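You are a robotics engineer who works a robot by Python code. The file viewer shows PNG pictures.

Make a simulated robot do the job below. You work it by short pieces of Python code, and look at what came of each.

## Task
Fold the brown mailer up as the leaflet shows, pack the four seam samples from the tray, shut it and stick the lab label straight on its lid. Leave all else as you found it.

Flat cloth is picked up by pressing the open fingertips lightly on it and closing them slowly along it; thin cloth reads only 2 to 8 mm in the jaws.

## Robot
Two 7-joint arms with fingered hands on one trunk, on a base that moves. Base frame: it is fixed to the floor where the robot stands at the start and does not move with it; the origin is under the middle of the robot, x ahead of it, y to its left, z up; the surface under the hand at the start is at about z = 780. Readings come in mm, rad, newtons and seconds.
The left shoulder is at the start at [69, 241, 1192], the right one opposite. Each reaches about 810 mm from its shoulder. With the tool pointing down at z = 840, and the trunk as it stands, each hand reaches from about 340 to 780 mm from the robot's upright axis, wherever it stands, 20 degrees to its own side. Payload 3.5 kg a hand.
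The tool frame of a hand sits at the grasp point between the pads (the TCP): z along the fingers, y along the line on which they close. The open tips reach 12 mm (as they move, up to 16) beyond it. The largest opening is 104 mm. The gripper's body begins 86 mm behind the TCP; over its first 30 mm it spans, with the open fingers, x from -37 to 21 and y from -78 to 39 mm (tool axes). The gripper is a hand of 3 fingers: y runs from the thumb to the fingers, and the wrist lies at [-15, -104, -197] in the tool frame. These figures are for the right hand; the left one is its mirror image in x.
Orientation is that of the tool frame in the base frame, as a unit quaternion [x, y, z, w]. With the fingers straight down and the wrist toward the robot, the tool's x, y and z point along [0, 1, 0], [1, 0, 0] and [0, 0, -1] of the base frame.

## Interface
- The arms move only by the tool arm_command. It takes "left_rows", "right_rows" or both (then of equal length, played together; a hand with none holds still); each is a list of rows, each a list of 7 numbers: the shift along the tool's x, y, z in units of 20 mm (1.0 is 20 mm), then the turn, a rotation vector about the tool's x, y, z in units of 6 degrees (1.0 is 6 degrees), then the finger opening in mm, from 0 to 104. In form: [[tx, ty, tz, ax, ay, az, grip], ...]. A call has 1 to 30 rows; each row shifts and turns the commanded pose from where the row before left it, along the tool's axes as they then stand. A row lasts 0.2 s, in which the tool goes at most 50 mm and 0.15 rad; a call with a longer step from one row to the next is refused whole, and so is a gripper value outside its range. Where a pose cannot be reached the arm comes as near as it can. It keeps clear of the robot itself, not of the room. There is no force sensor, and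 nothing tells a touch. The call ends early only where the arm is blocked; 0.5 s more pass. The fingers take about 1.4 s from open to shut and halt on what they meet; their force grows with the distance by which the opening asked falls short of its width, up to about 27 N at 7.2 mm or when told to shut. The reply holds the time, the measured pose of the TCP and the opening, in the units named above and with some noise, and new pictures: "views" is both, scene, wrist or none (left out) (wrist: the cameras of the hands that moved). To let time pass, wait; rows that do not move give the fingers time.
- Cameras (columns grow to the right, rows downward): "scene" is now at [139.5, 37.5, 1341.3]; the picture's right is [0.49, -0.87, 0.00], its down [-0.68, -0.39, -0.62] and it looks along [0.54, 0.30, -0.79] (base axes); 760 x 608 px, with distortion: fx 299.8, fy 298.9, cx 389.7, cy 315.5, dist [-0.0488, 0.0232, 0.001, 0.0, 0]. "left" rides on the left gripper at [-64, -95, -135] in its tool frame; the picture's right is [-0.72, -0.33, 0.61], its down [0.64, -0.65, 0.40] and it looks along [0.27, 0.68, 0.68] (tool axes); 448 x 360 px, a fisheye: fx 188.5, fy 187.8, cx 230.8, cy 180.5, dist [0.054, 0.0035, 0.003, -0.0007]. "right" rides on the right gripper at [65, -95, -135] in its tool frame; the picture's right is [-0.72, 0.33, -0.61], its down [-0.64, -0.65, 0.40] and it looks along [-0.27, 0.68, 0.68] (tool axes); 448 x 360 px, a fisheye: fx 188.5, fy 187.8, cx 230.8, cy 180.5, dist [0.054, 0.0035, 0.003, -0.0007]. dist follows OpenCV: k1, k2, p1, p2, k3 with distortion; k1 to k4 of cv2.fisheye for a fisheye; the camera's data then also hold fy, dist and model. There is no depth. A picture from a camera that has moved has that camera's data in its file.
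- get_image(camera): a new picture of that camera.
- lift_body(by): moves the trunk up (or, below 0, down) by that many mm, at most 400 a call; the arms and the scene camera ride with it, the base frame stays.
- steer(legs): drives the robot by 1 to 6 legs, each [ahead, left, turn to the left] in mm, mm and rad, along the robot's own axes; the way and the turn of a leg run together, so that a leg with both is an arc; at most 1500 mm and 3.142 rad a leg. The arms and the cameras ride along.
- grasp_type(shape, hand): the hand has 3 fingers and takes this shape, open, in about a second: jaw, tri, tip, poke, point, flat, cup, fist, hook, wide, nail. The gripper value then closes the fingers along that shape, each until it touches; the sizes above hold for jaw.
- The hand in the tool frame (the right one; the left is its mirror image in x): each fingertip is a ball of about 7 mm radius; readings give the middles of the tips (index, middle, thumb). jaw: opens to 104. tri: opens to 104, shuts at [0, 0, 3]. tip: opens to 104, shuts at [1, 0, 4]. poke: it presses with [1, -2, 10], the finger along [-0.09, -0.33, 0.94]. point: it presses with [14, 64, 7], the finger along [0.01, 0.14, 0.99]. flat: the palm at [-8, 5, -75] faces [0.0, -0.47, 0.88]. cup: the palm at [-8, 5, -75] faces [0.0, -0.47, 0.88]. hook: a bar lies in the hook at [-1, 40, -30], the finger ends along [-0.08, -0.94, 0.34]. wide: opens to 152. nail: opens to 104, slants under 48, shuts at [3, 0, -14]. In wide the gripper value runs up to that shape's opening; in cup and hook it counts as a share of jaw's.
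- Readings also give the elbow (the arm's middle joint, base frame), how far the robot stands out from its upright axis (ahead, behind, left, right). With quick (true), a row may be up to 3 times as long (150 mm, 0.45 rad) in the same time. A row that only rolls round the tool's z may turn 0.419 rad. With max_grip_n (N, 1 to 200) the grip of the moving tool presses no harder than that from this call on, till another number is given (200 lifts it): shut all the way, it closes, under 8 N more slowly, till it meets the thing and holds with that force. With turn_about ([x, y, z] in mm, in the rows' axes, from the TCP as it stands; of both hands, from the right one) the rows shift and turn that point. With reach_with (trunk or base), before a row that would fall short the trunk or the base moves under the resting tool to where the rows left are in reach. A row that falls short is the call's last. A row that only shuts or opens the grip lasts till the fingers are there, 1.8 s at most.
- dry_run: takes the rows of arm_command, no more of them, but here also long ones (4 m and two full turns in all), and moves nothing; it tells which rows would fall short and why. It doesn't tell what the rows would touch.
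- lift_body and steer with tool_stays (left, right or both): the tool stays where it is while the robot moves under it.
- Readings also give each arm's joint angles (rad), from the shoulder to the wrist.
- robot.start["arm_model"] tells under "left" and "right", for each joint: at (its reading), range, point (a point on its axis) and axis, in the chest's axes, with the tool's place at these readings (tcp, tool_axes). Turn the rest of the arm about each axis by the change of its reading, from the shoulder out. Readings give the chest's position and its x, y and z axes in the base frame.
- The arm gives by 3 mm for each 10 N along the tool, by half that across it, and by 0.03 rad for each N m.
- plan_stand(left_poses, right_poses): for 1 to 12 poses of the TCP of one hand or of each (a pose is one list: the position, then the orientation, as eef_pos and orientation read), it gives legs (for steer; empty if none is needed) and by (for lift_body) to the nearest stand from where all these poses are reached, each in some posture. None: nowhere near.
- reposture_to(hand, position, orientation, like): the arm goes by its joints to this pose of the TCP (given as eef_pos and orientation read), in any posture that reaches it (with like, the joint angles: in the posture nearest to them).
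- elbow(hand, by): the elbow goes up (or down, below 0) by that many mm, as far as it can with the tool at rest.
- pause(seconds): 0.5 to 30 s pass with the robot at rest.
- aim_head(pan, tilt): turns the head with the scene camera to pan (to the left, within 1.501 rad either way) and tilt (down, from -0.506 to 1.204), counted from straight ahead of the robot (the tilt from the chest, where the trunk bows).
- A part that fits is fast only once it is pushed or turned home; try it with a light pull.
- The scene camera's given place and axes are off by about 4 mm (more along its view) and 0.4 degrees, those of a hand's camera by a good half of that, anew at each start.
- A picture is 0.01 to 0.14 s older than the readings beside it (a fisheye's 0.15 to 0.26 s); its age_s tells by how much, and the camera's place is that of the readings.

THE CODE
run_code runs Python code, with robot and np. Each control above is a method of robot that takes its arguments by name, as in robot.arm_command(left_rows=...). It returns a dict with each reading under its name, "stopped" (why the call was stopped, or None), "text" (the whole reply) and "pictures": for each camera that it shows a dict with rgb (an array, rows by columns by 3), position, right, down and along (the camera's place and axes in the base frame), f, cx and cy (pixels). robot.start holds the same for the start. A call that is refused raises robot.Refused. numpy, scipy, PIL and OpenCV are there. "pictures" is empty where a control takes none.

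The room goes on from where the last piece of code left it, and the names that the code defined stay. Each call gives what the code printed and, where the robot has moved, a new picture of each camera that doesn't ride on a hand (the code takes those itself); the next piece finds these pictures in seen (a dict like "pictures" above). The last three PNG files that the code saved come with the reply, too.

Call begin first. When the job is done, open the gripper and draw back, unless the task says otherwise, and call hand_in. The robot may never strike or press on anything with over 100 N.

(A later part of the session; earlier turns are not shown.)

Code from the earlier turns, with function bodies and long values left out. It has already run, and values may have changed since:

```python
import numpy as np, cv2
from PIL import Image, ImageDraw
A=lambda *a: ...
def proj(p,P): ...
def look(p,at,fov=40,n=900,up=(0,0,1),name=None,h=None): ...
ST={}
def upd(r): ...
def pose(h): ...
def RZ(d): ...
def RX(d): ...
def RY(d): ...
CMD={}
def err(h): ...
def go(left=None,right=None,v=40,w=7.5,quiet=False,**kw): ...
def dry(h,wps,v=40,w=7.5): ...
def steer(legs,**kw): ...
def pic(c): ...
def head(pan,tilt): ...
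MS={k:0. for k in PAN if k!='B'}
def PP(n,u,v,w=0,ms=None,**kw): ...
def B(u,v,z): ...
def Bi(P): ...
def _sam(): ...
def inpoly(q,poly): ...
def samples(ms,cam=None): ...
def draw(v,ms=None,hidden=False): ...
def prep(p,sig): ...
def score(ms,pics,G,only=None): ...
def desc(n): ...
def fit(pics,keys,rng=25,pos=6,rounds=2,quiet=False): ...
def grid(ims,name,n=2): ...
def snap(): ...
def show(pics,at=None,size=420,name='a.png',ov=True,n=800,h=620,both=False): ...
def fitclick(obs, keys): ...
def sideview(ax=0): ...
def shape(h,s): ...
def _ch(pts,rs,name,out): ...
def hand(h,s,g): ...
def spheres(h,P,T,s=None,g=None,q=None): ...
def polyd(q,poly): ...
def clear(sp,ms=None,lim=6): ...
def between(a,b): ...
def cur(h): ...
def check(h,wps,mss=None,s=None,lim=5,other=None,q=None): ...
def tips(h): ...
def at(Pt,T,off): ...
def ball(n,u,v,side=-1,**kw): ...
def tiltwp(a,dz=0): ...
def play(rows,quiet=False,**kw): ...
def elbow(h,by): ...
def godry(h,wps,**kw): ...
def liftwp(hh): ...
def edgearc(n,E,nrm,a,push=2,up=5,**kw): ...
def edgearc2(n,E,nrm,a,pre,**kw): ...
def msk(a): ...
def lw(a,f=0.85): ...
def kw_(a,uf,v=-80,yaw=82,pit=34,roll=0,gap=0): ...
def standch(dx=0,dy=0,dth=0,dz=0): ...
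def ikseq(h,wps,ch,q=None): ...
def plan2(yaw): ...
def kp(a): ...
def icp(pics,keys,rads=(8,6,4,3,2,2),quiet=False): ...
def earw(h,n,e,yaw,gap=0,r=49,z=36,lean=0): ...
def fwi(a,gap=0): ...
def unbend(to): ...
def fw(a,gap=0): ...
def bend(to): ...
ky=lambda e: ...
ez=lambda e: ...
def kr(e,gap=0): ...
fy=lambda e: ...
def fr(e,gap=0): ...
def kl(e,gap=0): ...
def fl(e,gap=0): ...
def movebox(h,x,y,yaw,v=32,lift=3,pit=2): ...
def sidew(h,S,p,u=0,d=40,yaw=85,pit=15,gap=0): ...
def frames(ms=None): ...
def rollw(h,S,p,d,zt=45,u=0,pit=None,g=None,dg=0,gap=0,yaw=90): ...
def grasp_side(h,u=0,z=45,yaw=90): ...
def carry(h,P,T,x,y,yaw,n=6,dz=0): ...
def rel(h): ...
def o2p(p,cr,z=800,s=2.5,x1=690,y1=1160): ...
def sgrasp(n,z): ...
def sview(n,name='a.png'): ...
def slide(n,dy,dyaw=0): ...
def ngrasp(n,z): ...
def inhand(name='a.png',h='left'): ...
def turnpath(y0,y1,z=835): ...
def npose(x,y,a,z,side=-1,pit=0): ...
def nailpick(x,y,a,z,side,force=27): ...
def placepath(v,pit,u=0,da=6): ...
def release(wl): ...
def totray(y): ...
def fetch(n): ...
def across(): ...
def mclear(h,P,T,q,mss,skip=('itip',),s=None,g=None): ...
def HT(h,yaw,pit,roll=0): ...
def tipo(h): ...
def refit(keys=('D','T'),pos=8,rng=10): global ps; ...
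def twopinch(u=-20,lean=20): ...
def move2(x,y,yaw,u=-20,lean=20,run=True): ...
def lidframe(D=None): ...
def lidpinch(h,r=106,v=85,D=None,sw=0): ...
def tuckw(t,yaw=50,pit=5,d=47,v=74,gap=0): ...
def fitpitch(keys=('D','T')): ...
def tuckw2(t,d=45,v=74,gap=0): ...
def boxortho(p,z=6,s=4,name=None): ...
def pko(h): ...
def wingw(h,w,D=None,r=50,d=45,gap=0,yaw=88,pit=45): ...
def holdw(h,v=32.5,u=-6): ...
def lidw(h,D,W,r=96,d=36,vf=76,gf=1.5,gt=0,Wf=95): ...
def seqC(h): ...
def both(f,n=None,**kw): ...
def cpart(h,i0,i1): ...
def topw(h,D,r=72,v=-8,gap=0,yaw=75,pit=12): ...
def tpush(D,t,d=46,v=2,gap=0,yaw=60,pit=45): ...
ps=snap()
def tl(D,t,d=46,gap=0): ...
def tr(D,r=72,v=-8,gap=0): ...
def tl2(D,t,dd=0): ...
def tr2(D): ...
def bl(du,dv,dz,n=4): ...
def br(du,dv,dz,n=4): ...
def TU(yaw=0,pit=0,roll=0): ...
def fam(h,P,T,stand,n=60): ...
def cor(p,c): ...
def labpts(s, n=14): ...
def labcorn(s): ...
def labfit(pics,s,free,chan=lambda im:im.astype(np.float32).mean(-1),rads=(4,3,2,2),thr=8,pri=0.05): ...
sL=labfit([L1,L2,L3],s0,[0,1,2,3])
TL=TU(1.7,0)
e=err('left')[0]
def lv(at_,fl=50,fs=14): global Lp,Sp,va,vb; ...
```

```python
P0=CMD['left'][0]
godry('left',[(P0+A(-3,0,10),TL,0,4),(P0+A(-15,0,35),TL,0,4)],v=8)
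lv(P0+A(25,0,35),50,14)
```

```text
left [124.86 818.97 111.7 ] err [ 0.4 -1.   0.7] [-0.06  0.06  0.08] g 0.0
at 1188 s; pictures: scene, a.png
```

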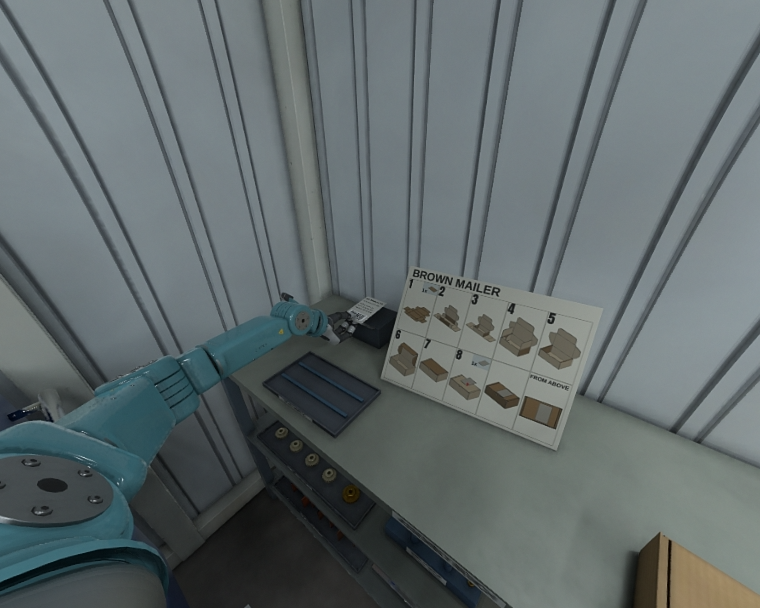

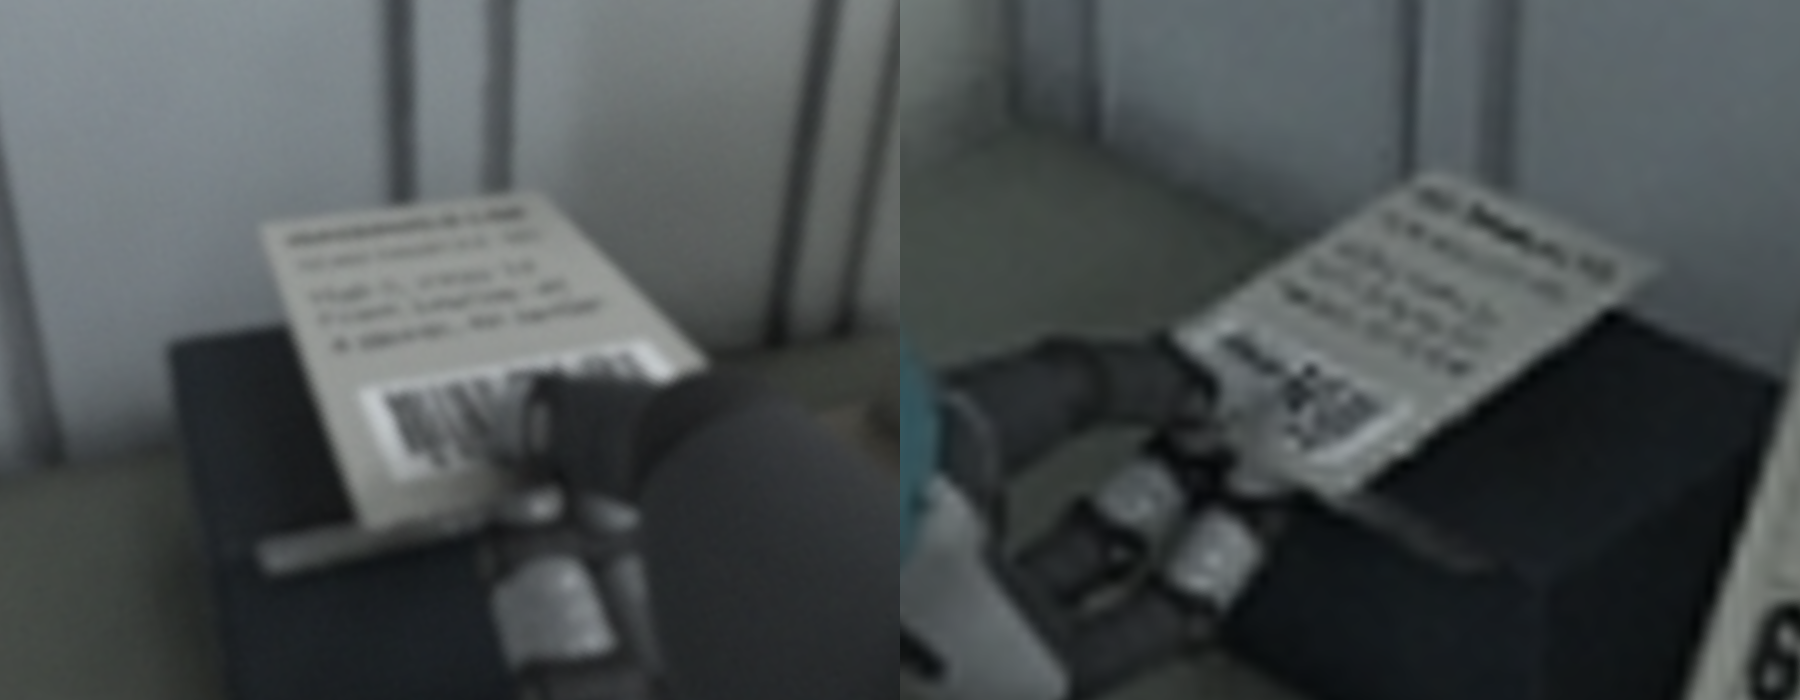

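```python
wps=[(A(680,1020,940),TU(1.7,3),0),(A(610,960,975),TU(0,8),0),(A(600,820,975),TU(0,12),0),(A(600,700,965),TU(0,15),0)]
qq=check('left',wps,lim=70); print(qq,dry('left',wps))
godry('left',wps[:1],v=15); elbow('left',50)
godry('left',wps[1:2],v=18); print(A(ST['left_joint angles']),ST['left_elbow'])
godry('left',wps[2:],v=18); print(A(ST['left_joint angles']),ST['left_elbow'])
lv(pose('left')[0]+A(40,0,0),50,20)
```

```text
0  {} (664.7, 'wrist', 'index')
1  {} (614.0, 'wrist', 'palm')
2  {} (475.7, 'wrist', 'palm')
3  {} (356.0, 'wrist', 'palm')
[ 0.78  0.76 -0.62  2.34 -2.56  1.75  0.92] every row is in reach
left fingertips at the last pose, as now bent (base frame): [[602.0, 705.0, 959.0], [602.0, 689.0, 959.0], [604.0, 700.0, 969.0]]
left [ 70.83 805.91 159.9 ] err [ 1.6 -1.5 -0.1] [ 0.09  0.04 -0.27] g 0.0
left elbow [216.6, 993.2, 1126.5] [ 1.09  1.44 -1.18  1.53 -1.85  0.46  0.26] None
left [  4.64 741.29 195.4 ] err [ 1.1 -1.4  0.4] [ 0.07 -0.26  0.17] g 0.5
[ 1.08  1.67 -1.14  1.98 -2.01  0.62  0.56] [165.7, 1000.1, 1169.0]
left [ 12.95 482.14 185.  ] err [ 1.5 -0.5  0. ] [ 0.16 -0.3   0.33] g 0.5
[ 1.24  1.   -1.17  2.34 -2.42  1.52  1.23] [327.7, 937.8, 1077.9]
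at 1196 s; pictures: scene, a.png
```

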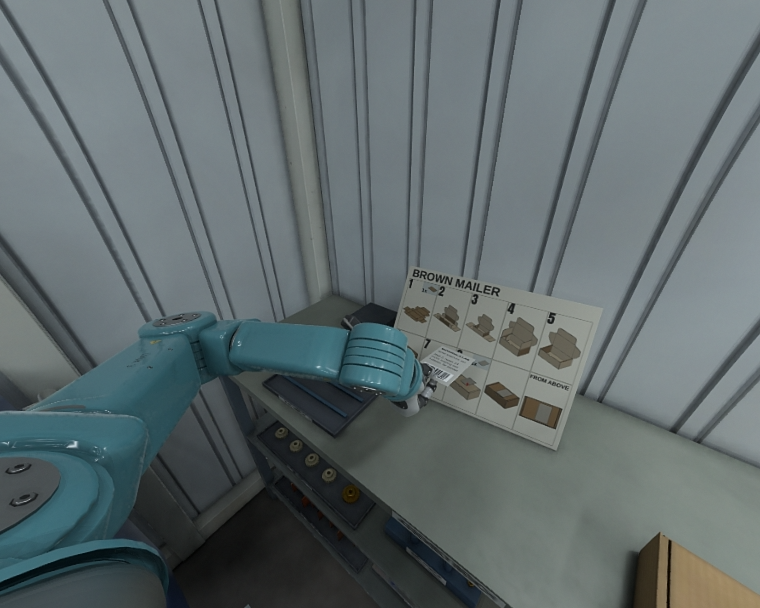

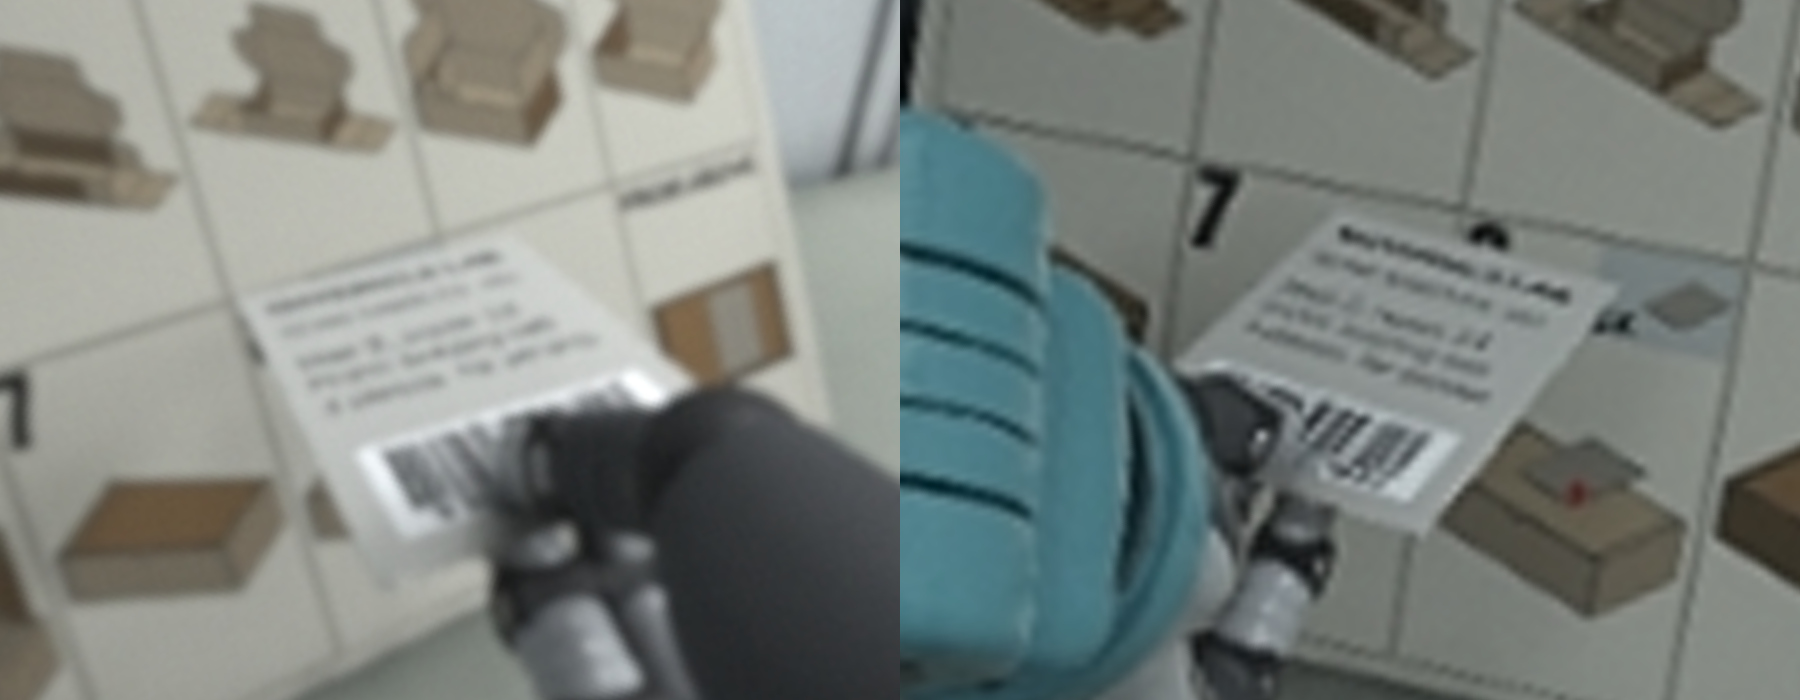

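```python
x,y,hd=ST['robot x, y, heading']
dx,dy=5-x,110-y
steer([[dx*np.cos(hd)+dy*np.sin(hd),-dx*np.sin(hd)+dy*np.cos(hd),-hd]])
head(0.2,0.85)
print(pose('left')[0],pose('right')[0],ST['left_elbow'],ST['right_elbow'],ST['left_grip_width'])
refit(keys=('D',)); show(ps,at=B(0,40,110),size=450,ov=True)
```

```text
steer None [8.1, 112.6, -0.003]
[525.9 350.7 964.1] [ 431.3  -86.7 1001.6] [254.0, 592.1, 1075.4] [163.9, -407.8, 1081.4] 0.4
{'x': 555.5, 'y': 220.3, 'yaw': -4.0, 'D': 92.0}
[-36.72 134.88 180.08 -36.71 117.75 178.26 -34.97 129.56 189.32] [-103.41 -313.    218.51 -105.94 -333.09  266.12 -115.68 -321.18  260.37]
at 1200 s; pictures: scene, a.png
```

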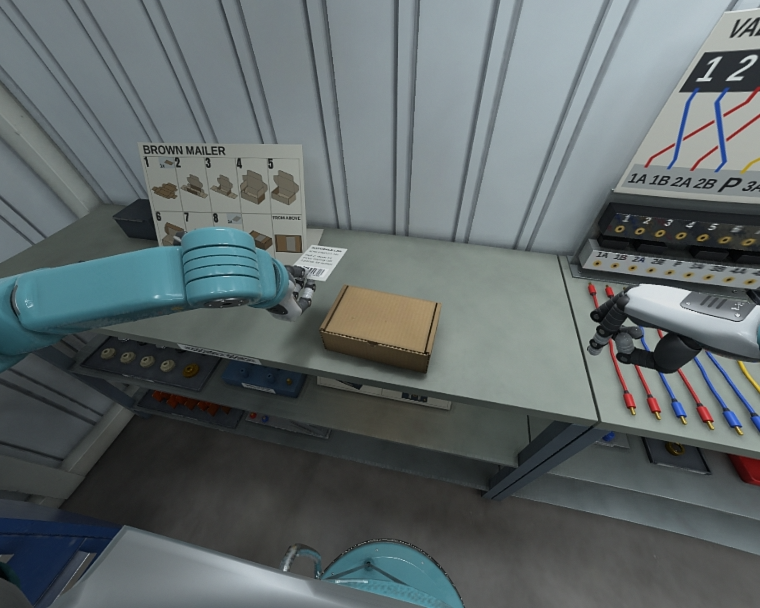

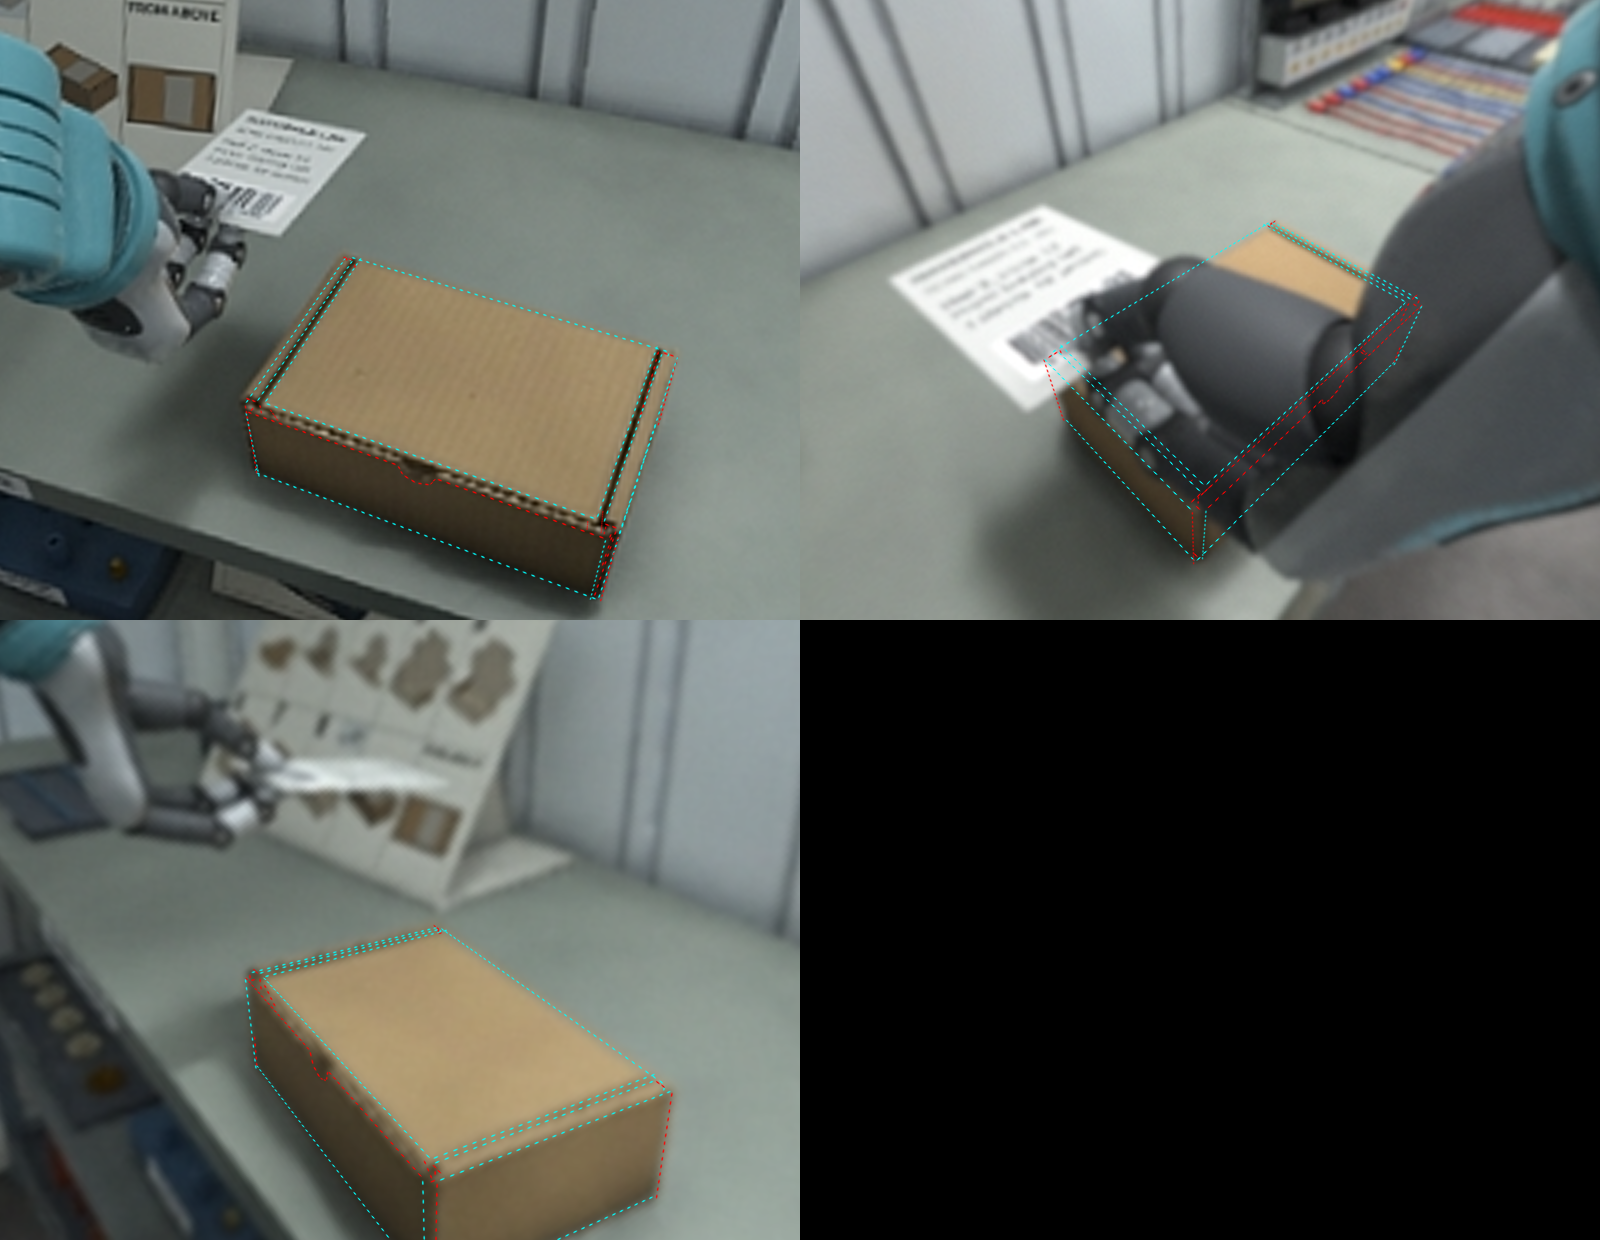

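```python
yw=MS['yaw']
wl=[(B(-44,40,160),TU(yw,18),0),(B(-44,-18,130),TU(yw,20),0)]
wr=[(B(-40,-230,190),HT('right',55,15)),(B(45,-130,130),HT('right',55,12))]
qq=check('left',wl,lim=30); print(qq,dry('left',wl))
qr=check('right',wr,lim=30,other=spheres('left',wl[-1][0],wl[-1][1],q=qq)); print(qr,dry('right',wr))
godry('left',wl,v=15); godry('right',wr,v=30)
print(A(ST['left_joint angles']),ST['left_elbow'],ST['left_grip_width'])
ps=snap(); show(ps,at=B(0,-18,100),size=280,ov=False)
```

```text
0  {} (279.5, 'wrist', 'palm')
1  {} (222.5, 'wrist', 'palm')
[ 1.22  0.52 -1.33  2.16 -2.55  1.71  1.38] every row is in reach
left fingertips at the last pose, as now bent (base frame): [[512.0, 212.0, 906.0], [510.0, 195.0, 905.0], [514.0, 206.0, 916.0]]
0  {} (175.3, 'palm', 'wrist')
1  {} (116.6, 'itip', 'mtip')
[ 1.09  0.38 -0.87  1.59  0.95 -1.08 -0.02] every row is in reach
right fingertips at the last pose, as now bent (base frame): [[590.0, 89.0, 906.0], [589.0, 71.0, 954.0], [579.0, 82.0, 948.0]]
left [-42.9  -18.42 130.2 ] err [ 1.07 -0.5   0.2 ] [-0.01 -0.12  0.35] g 0.4
right [  41.84 -130.37  126.6 ] err [-3.18 -0.15 -3.4 ] [-0.09 -0.02  0.39] g 0.1
[ 1.22  0.51 -1.33  2.16 -2.55  1.71  1.38] [333.5, 471.7, 1026.8] 0.4
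at 1205 s; pictures: scene, a.png
```

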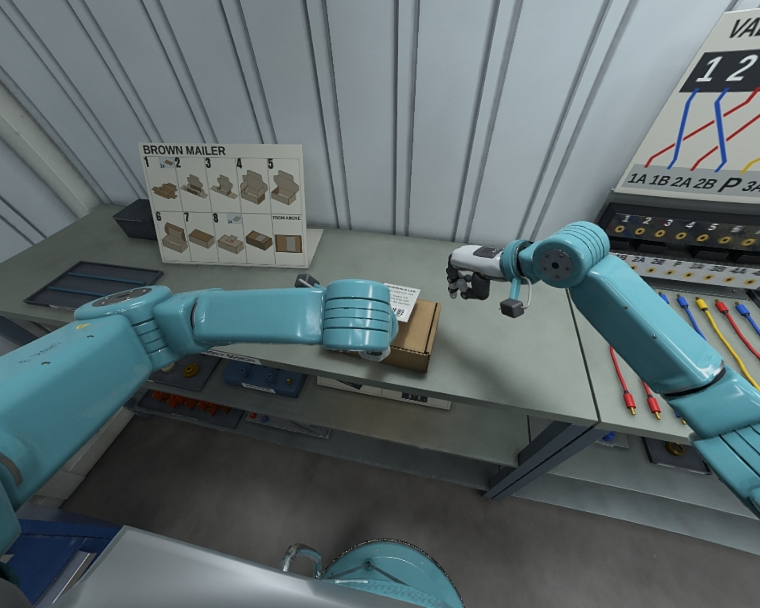

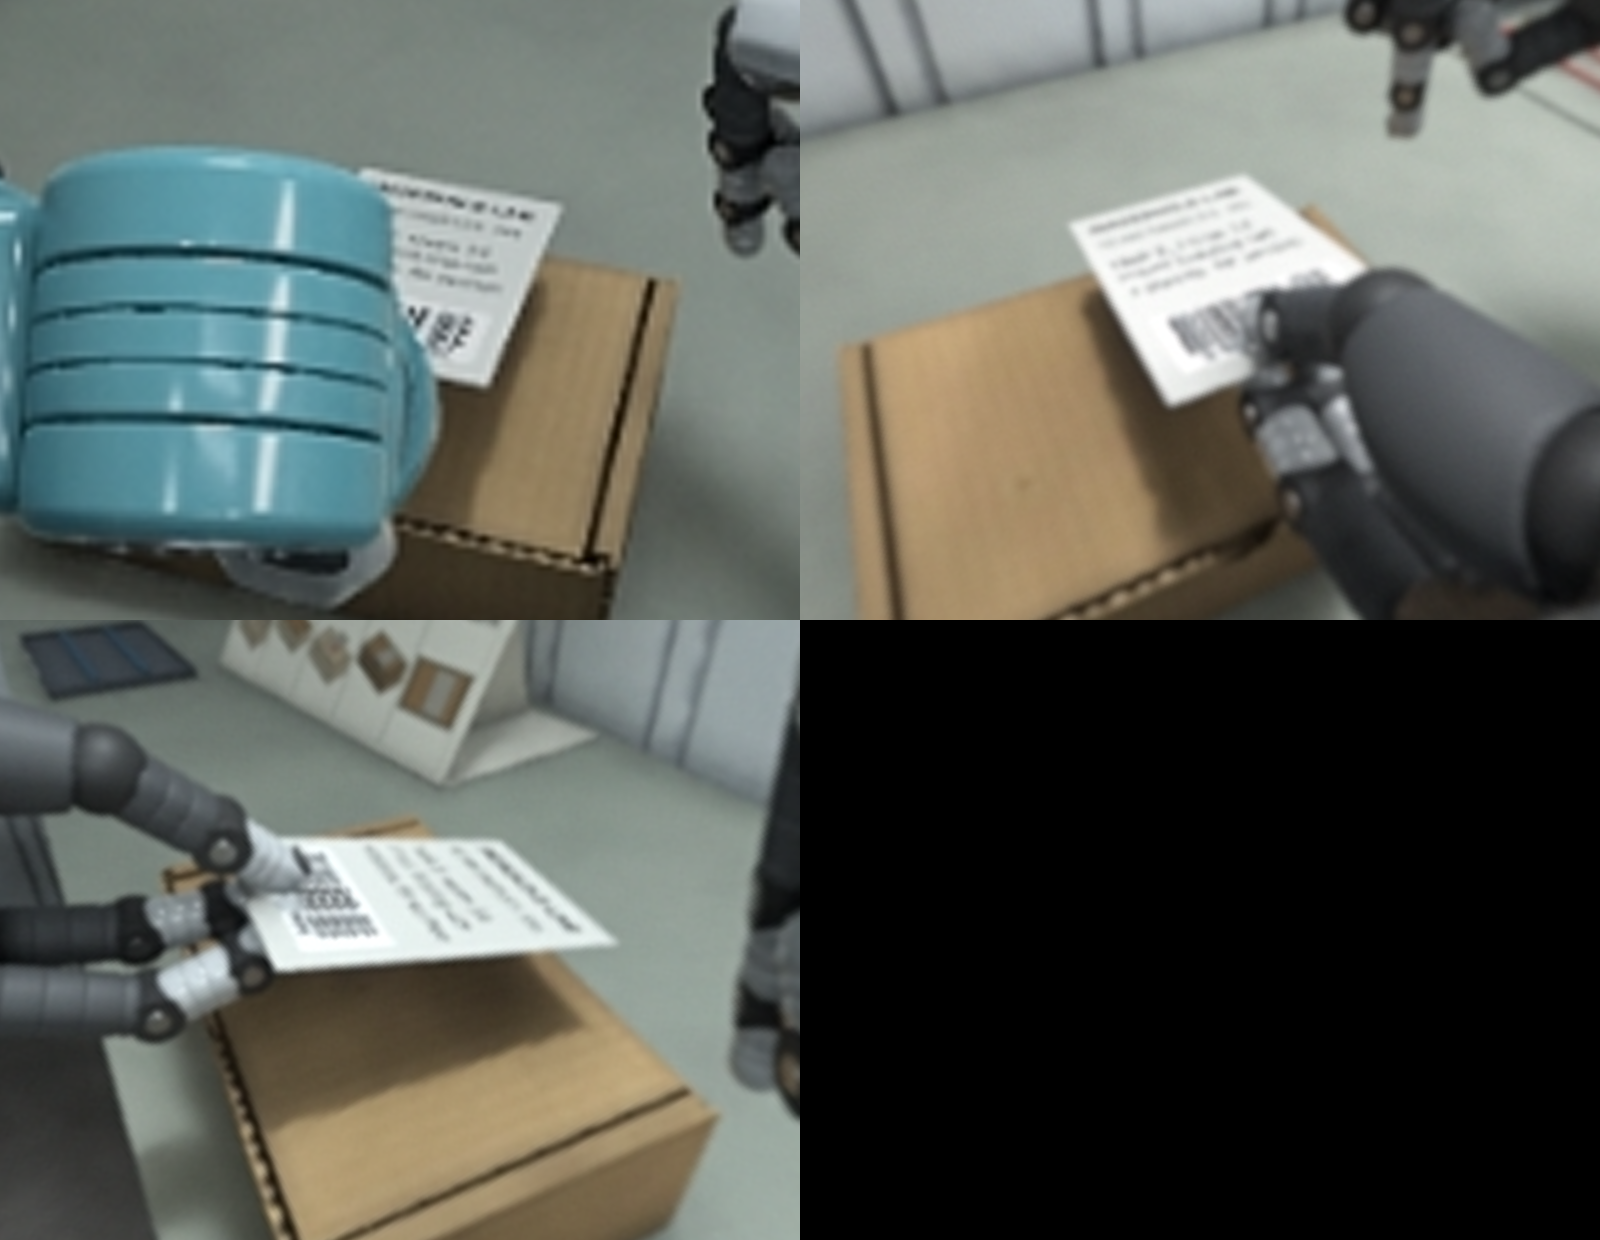

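```python
blue=lambda im:im[...,2].astype(np.float32)
def lab0():
    P,T=pose('left'); ex=T@A(0,-np.sin(np.radians(6)),np.cos(np.radians(6)))
    c=P+T@A(1.5,0,3)+ex*43; return np.r_[c,np.degrees(np.arctan2(ex[1],ex[0])),-np.degrees(np.arcsin(ex[2])),0,115,76]
def labrep(s):
    print('corners',Bi(labcorn(s)).round(1).tolist(),'yaw rel',round(s[3]-MS['yaw'],2),'pit',round(s[4],1),'roll',round(s[5],1))
def labshow(s,at_=None,size=260,name='a.png'):
    ims=[]
    for p in ps:
        a=B(0,-18,85) if at_ is None else at_; fov=2*np.degrees(np.arctan(size/2/np.linalg.norm(a-p['position'])))
        v=look(p,a,fov=fov,n=800,h=620); im=v['rgb'].copy()
        if s is not None:
            for c in proj(v,labcorn(s)): cv2.drawMarker(im,tuple(c.round().astype(int).tolist()),(255,0,0),cv2.MARKER_CROSS,11,1)
        for u_,v_ in [(135.2,97),(135.2,-97),(266.2,97),(266.2,-97)]:
            cv2.drawMarker(im,tuple(proj(v,PP('D',u_,v_,-1.5))[0].round().astype(int).tolist()),(0,255,255),cv2.MARKER_CROSS,11,1)
        for u_,v_ in [(200.7+57.5,-18+38),(200.7+57.5,-18-38),(200.7-57.5,-18+38),(200.7-57.5,-18-38)]:
            cv2.drawMarker(im,tuple(proj(v,PP('D',u_,v_,-1.5))[0].round().astype(int).tolist()),(0,255,0),cv2.MARKER_CROSS,11,1)
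        ims.append(im)
    Image.fromarray(np.vstack([np.hstack(ims[:2]),np.hstack([ims[2],0*ims[2]])])).save(name)
s=labfit(ps,lab0(),[0,1,2,3,4,5],chan=blue,rads=(6,4,3,2,2)); labrep(s)
s=labfit(ps,s,[0,1,2,3,4,5,6,7],chan=blue,rads=(2,2)); labrep(s)
print(Bi(PP('D',135.2,0,-1.5)),Bi(PP('D',266.2,0,-1.5)),Bi(PP('D',200.7,0,-1.5)))
labshow(s)
```

```text
[555.59 195.89 900.14  -5.28  13.1   -0.93 115.    76.  ] [37, 43, 50] 0.26
corners [[58.5, 12.4, 106.5], [57.1, -63.5, 107.7], [-54.9, -61.1, 133.8], [-53.5, 14.9, 132.6]] yaw rel -1.27 pit 13.1 roll -0.9
[555.54 195.88 900.19  -5.23  12.79  -0.98 113.47  76.12] [35, 43, 48] 0.2
corners [[57.7, 12.5, 107.0], [56.4, -63.6, 108.3], [-54.2, -61.2, 133.4], [-52.9, 14.9, 132.1]] yaw rel -1.22 pit 12.8 roll -1.0
[68.77  0.   71.38] [-62.22  -0.    70.23] [ 3.27  0.   70.8 ]
at 1205 s; pictures: a.png
```

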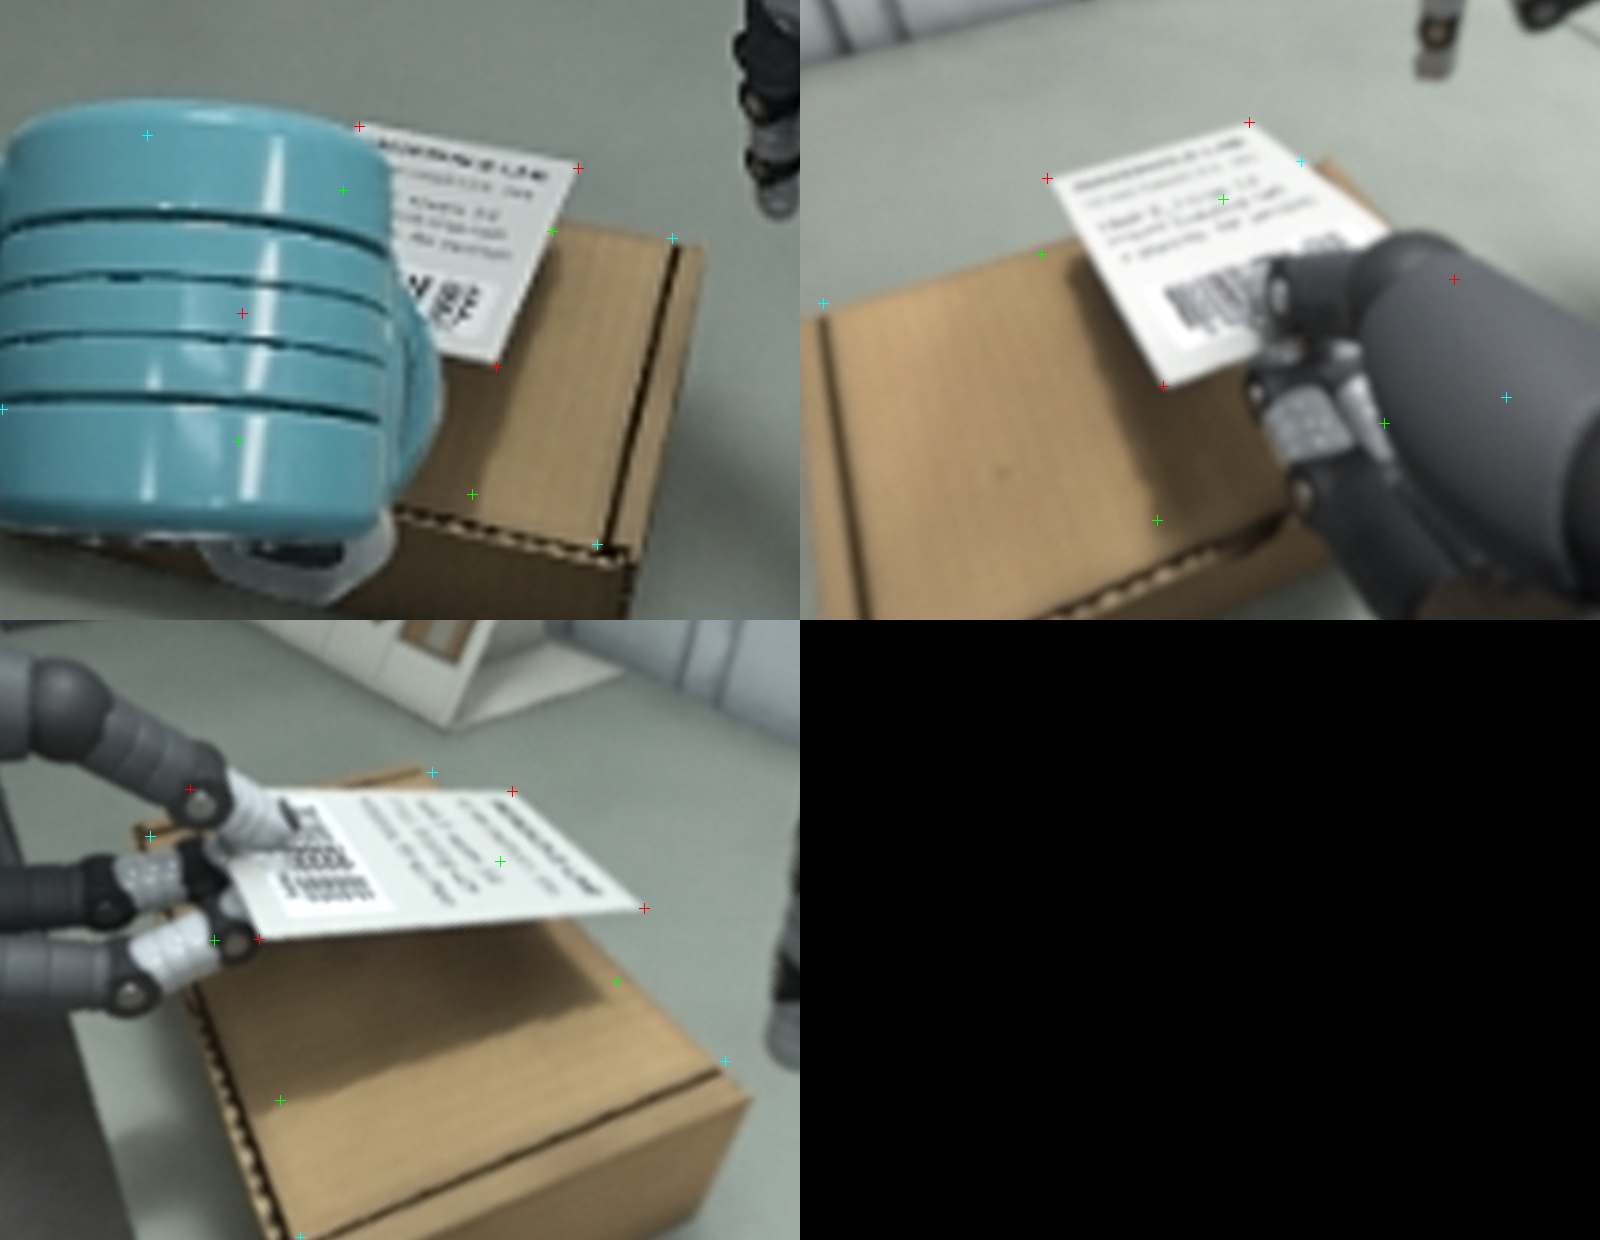

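```python
s[6:]=114,76
def labR(s): return RZ(s[3])@RY(s[4])@RX(s[5])
def labtarget(s,far,pit,h='left'):
    # commanded pose that brings the label's far-edge centre to far (box frame), square to the box
    R=labR(s); f=s[:3]+R@A(57,0,0); Rt=RZ(MS['yaw'])@RY(pit); dR=Rt@R.T
    P,T=CMD[h]; return (B(*far)+dR@(P-f),dR@T,0)
for pit in (13,15,17,20):
    w=labtarget(s,(58.3,-18,70),pit); print(pit,Bi(w[0])); check('left',[w],lim=12)
w=labtarget(s,(58.3,-18,76),16); godry('left',[w],v=6,w=1.5)
s=np.r_[B(58.3,-18,76)-RZ(MS['yaw'])@RY(16)@A(57,0,0),MS['yaw'],16,0,114,76]
ps=snap(); s=labfit(ps,s,[0,1,2,3,4,5],chan=blue,rads=(4,3,2,2)); labrep(s); labshow(s); print(A(ST['left_joint angles']))
```

```text
13 [-43.07 -12.63  92.89]
0  {'mtip-F': 6.9, 'middle-F': -0.6, 'index-F': 9.2, 'mtip-D': 2.4, 'middle-D': 1.1, 'itip-D': 8.3, 'index-D': 8.9, 'mtip-T': 3.2, 'middle-T': 1.1, 'itip-T': 10.3, 'index-T': 9.0} (119.7, 'wrist', 'cam')
15 [-42.21 -12.63  96.41]
0  {'middle-F': 3.4, 'mtip-F': 10.2, 'middle-D': 5.3, 'itip-D': 11.7, 'mtip-D': 6.5, 'middle-T': 5.3, 'mtip-T': 7.2} (116.9, 'wrist', 'cam')
17 [-41.22 -12.63  99.9 ]
0  {'middle-F': 7.7, 'middle-D': 9.4, 'mtip-D': 10.5, 'middle-T': 9.4, 'mtip-T': 11.2} (114.6, 'wrist', 'cam')
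20 [-39.52 -12.63 105.07]
0  {} (111.8, 'wrist', 'cam')
left [-42.12 -13.86 105.4 ] err [-0.47 -1.19  1.24] [ 0.14 -0.15 -0.16] g 0.4
[557.13 201.9  871.74  -4.13  16.57   0.31 114.    76.  ] [28, 42, 50] 0.21
corners [[57.7, 19.7, 75.7], [57.4, -56.3, 75.3], [-51.8, -56.1, 107.8], [-51.6, 19.9, 108.2]] yaw rel -0.12 pit 16.6 roll 0.3
[ 1.19  0.5  -1.34  2.09 -2.53  1.68  1.36]
at 1207 s; pictures: scene, a.png
```

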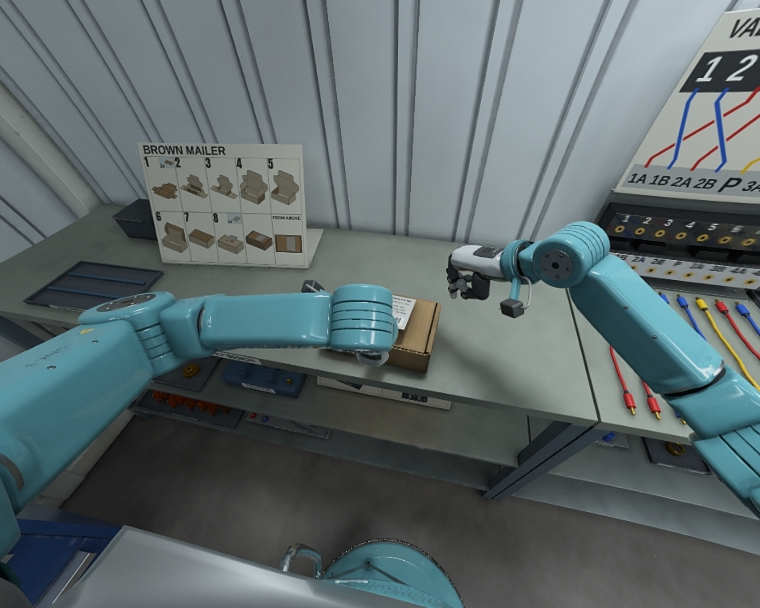

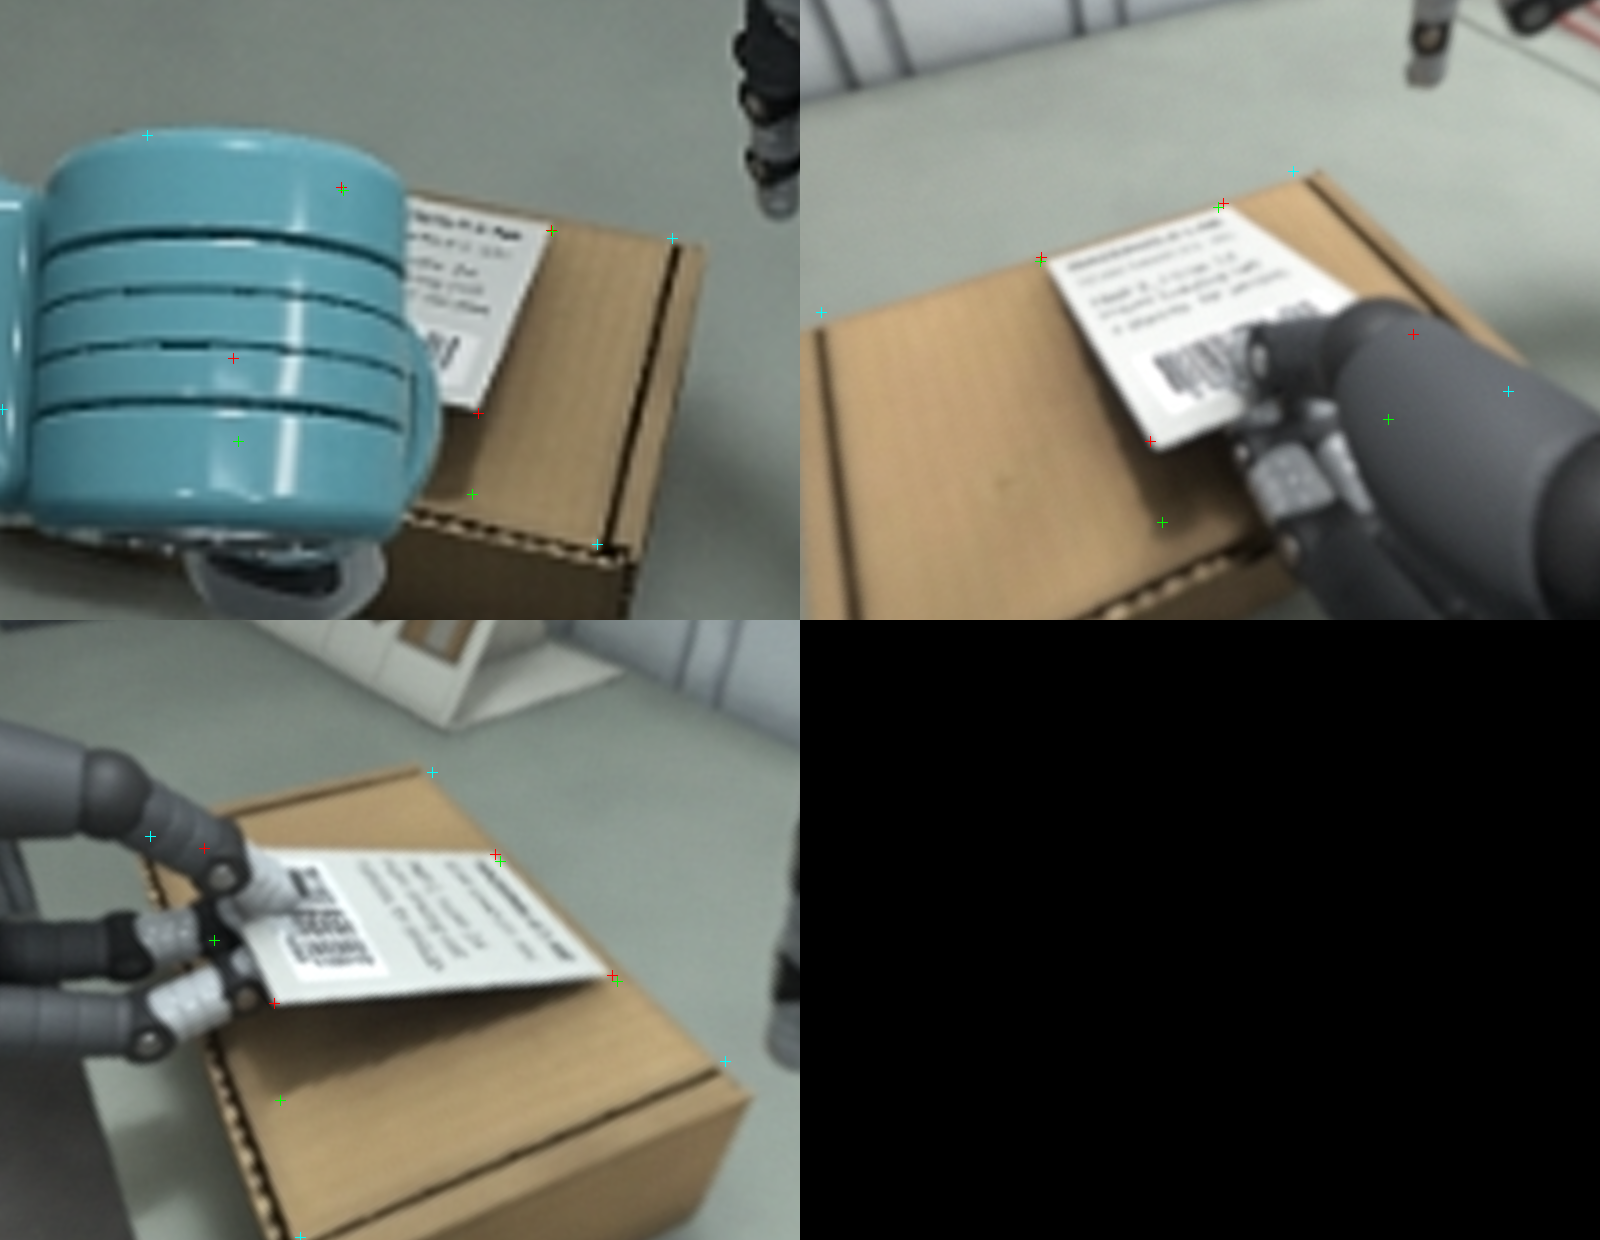

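```python
TR=HT('right',55,8)
def rp(u,v,z): return (at(B(u,v,z),TR,A(2.1,0,3)),TR)
wr=[rp(47,-60,125),rp(47,-18,105),rp(47,-18,90)]
check('right',wr,lim=15); godry('right',wr,v=12); OFR=err('right')[0]; print(Bi(tips('right')[0]),A(ST['right_joint angles']))
L0=CMD['left']; go(left=[bl(0.4,0,-3,3),bl(0.6,0,-6,3)],v=4)
s[2]-=6
ps=snap(); s=labfit(ps,s,[0,1,2,3,4,5],chan=blue,rads=(4,3,2,2)); labrep(s); labshow(s,size=220)
```

```text
0  {} (64.0, 'cam', 'wrist')
1  {} (36.6, 'cam', 'wrist')
2  {'itip-D': 10.9} (36.0, 'cam', 'wrist')
right [ 47.16 -20.43  91.3 ] err [-1.38 -0.78 -1.67] [-0.16 -0.17  0.24] g 0.1
[ 45.78 -18.93  88.12] [ 1.17  0.05 -0.99  1.23  0.81 -1.02  0.02]
left [-42.   -14.05  99.3 ] err [-0.97 -1.35  1.14] [ 0.14 -0.15 -0.16] g 0.4
[558.19 201.19 866.52  -4.3   15.31  -0.25 114.    76.  ] [27, 41, 47] 0.31
corners [[59.2, 18.9, 71.3], [58.9, -57.1, 71.6], [-51.1, -56.6, 101.7], [-50.8, 19.4, 101.4]] yaw rel -0.29 pit 15.3 roll -0.3
at 1212 s; pictures: scene, a.png
```

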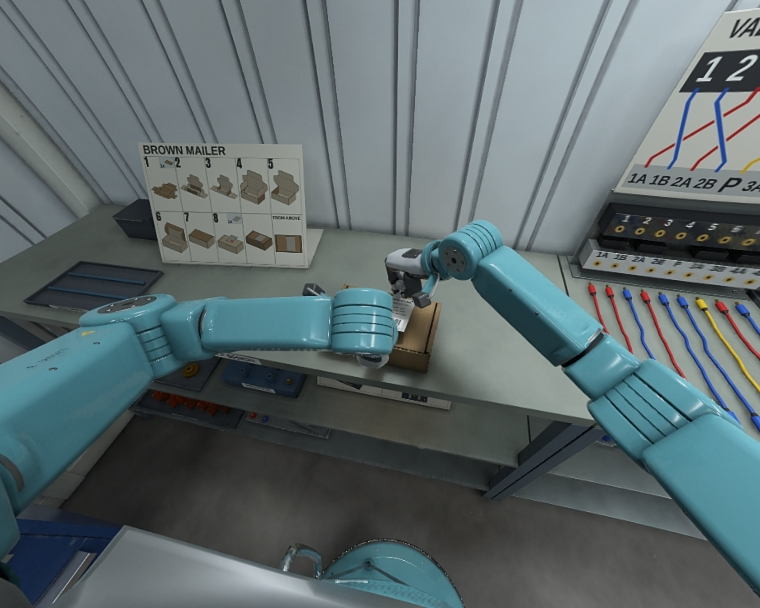

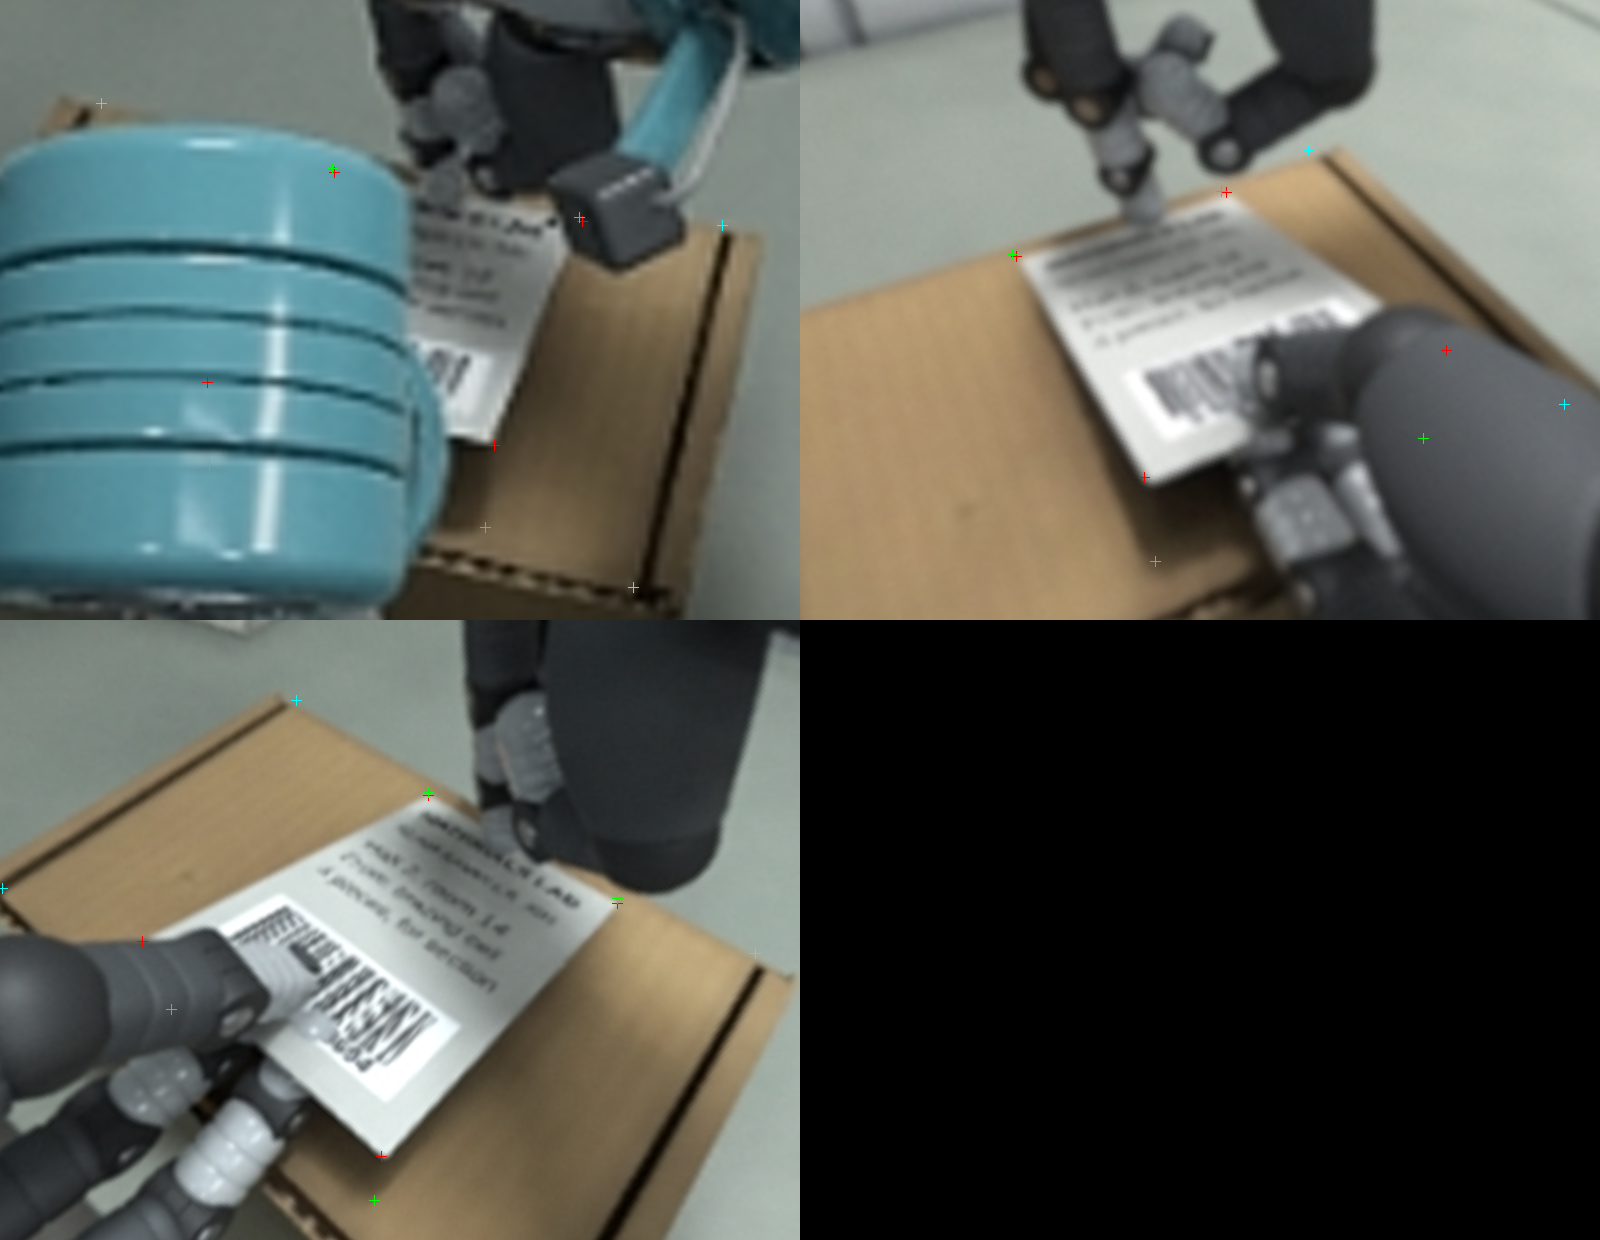

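```python
Rr0=CMD['right']
go(right=[br(4,0.5,-2,3),br(4.5,0.5,-6,3),br(4.5,0.5,-9.5,4)],v=4); upd(robot.pause(seconds=0.5)); print(Bi(tips('right')[0]),ST['right_fingertips'][0],err('right')[0],ST['left_fingertips'])
ps=snap(); s=labfit(ps,s,[0,1,2,3,4,5],chan=blue,rads=(4,3,2,2)); labrep(s); labshow(s,size=220)
```

```text
right [ 51.7  -20.81  83.7 ] err [-1.4  -1.67  0.23] [-0.05 -0.21  0.24] g 0.1
[ 49.18 -18.35  79.33] [1.8, -1.4, 3.6] [-1.8   0.53 -0.37] [[-6.7, 3.3, 3.3], [10.4, 5.3, 2.7], [-1.3, -6.0, 2.3]]
[559.98 201.47 867.24  -4.05  15.28   0.47 114.    76.  ] [35, 36, 48] 0.22
corners [[60.9, 19.5, 72.5], [60.7, -56.5, 71.9], [-49.3, -56.4, 102.0], [-49.1, 19.6, 102.6]] yaw rel -0.04 pit 15.3 roll 0.5
at 1215 s; pictures: scene, a.png
```

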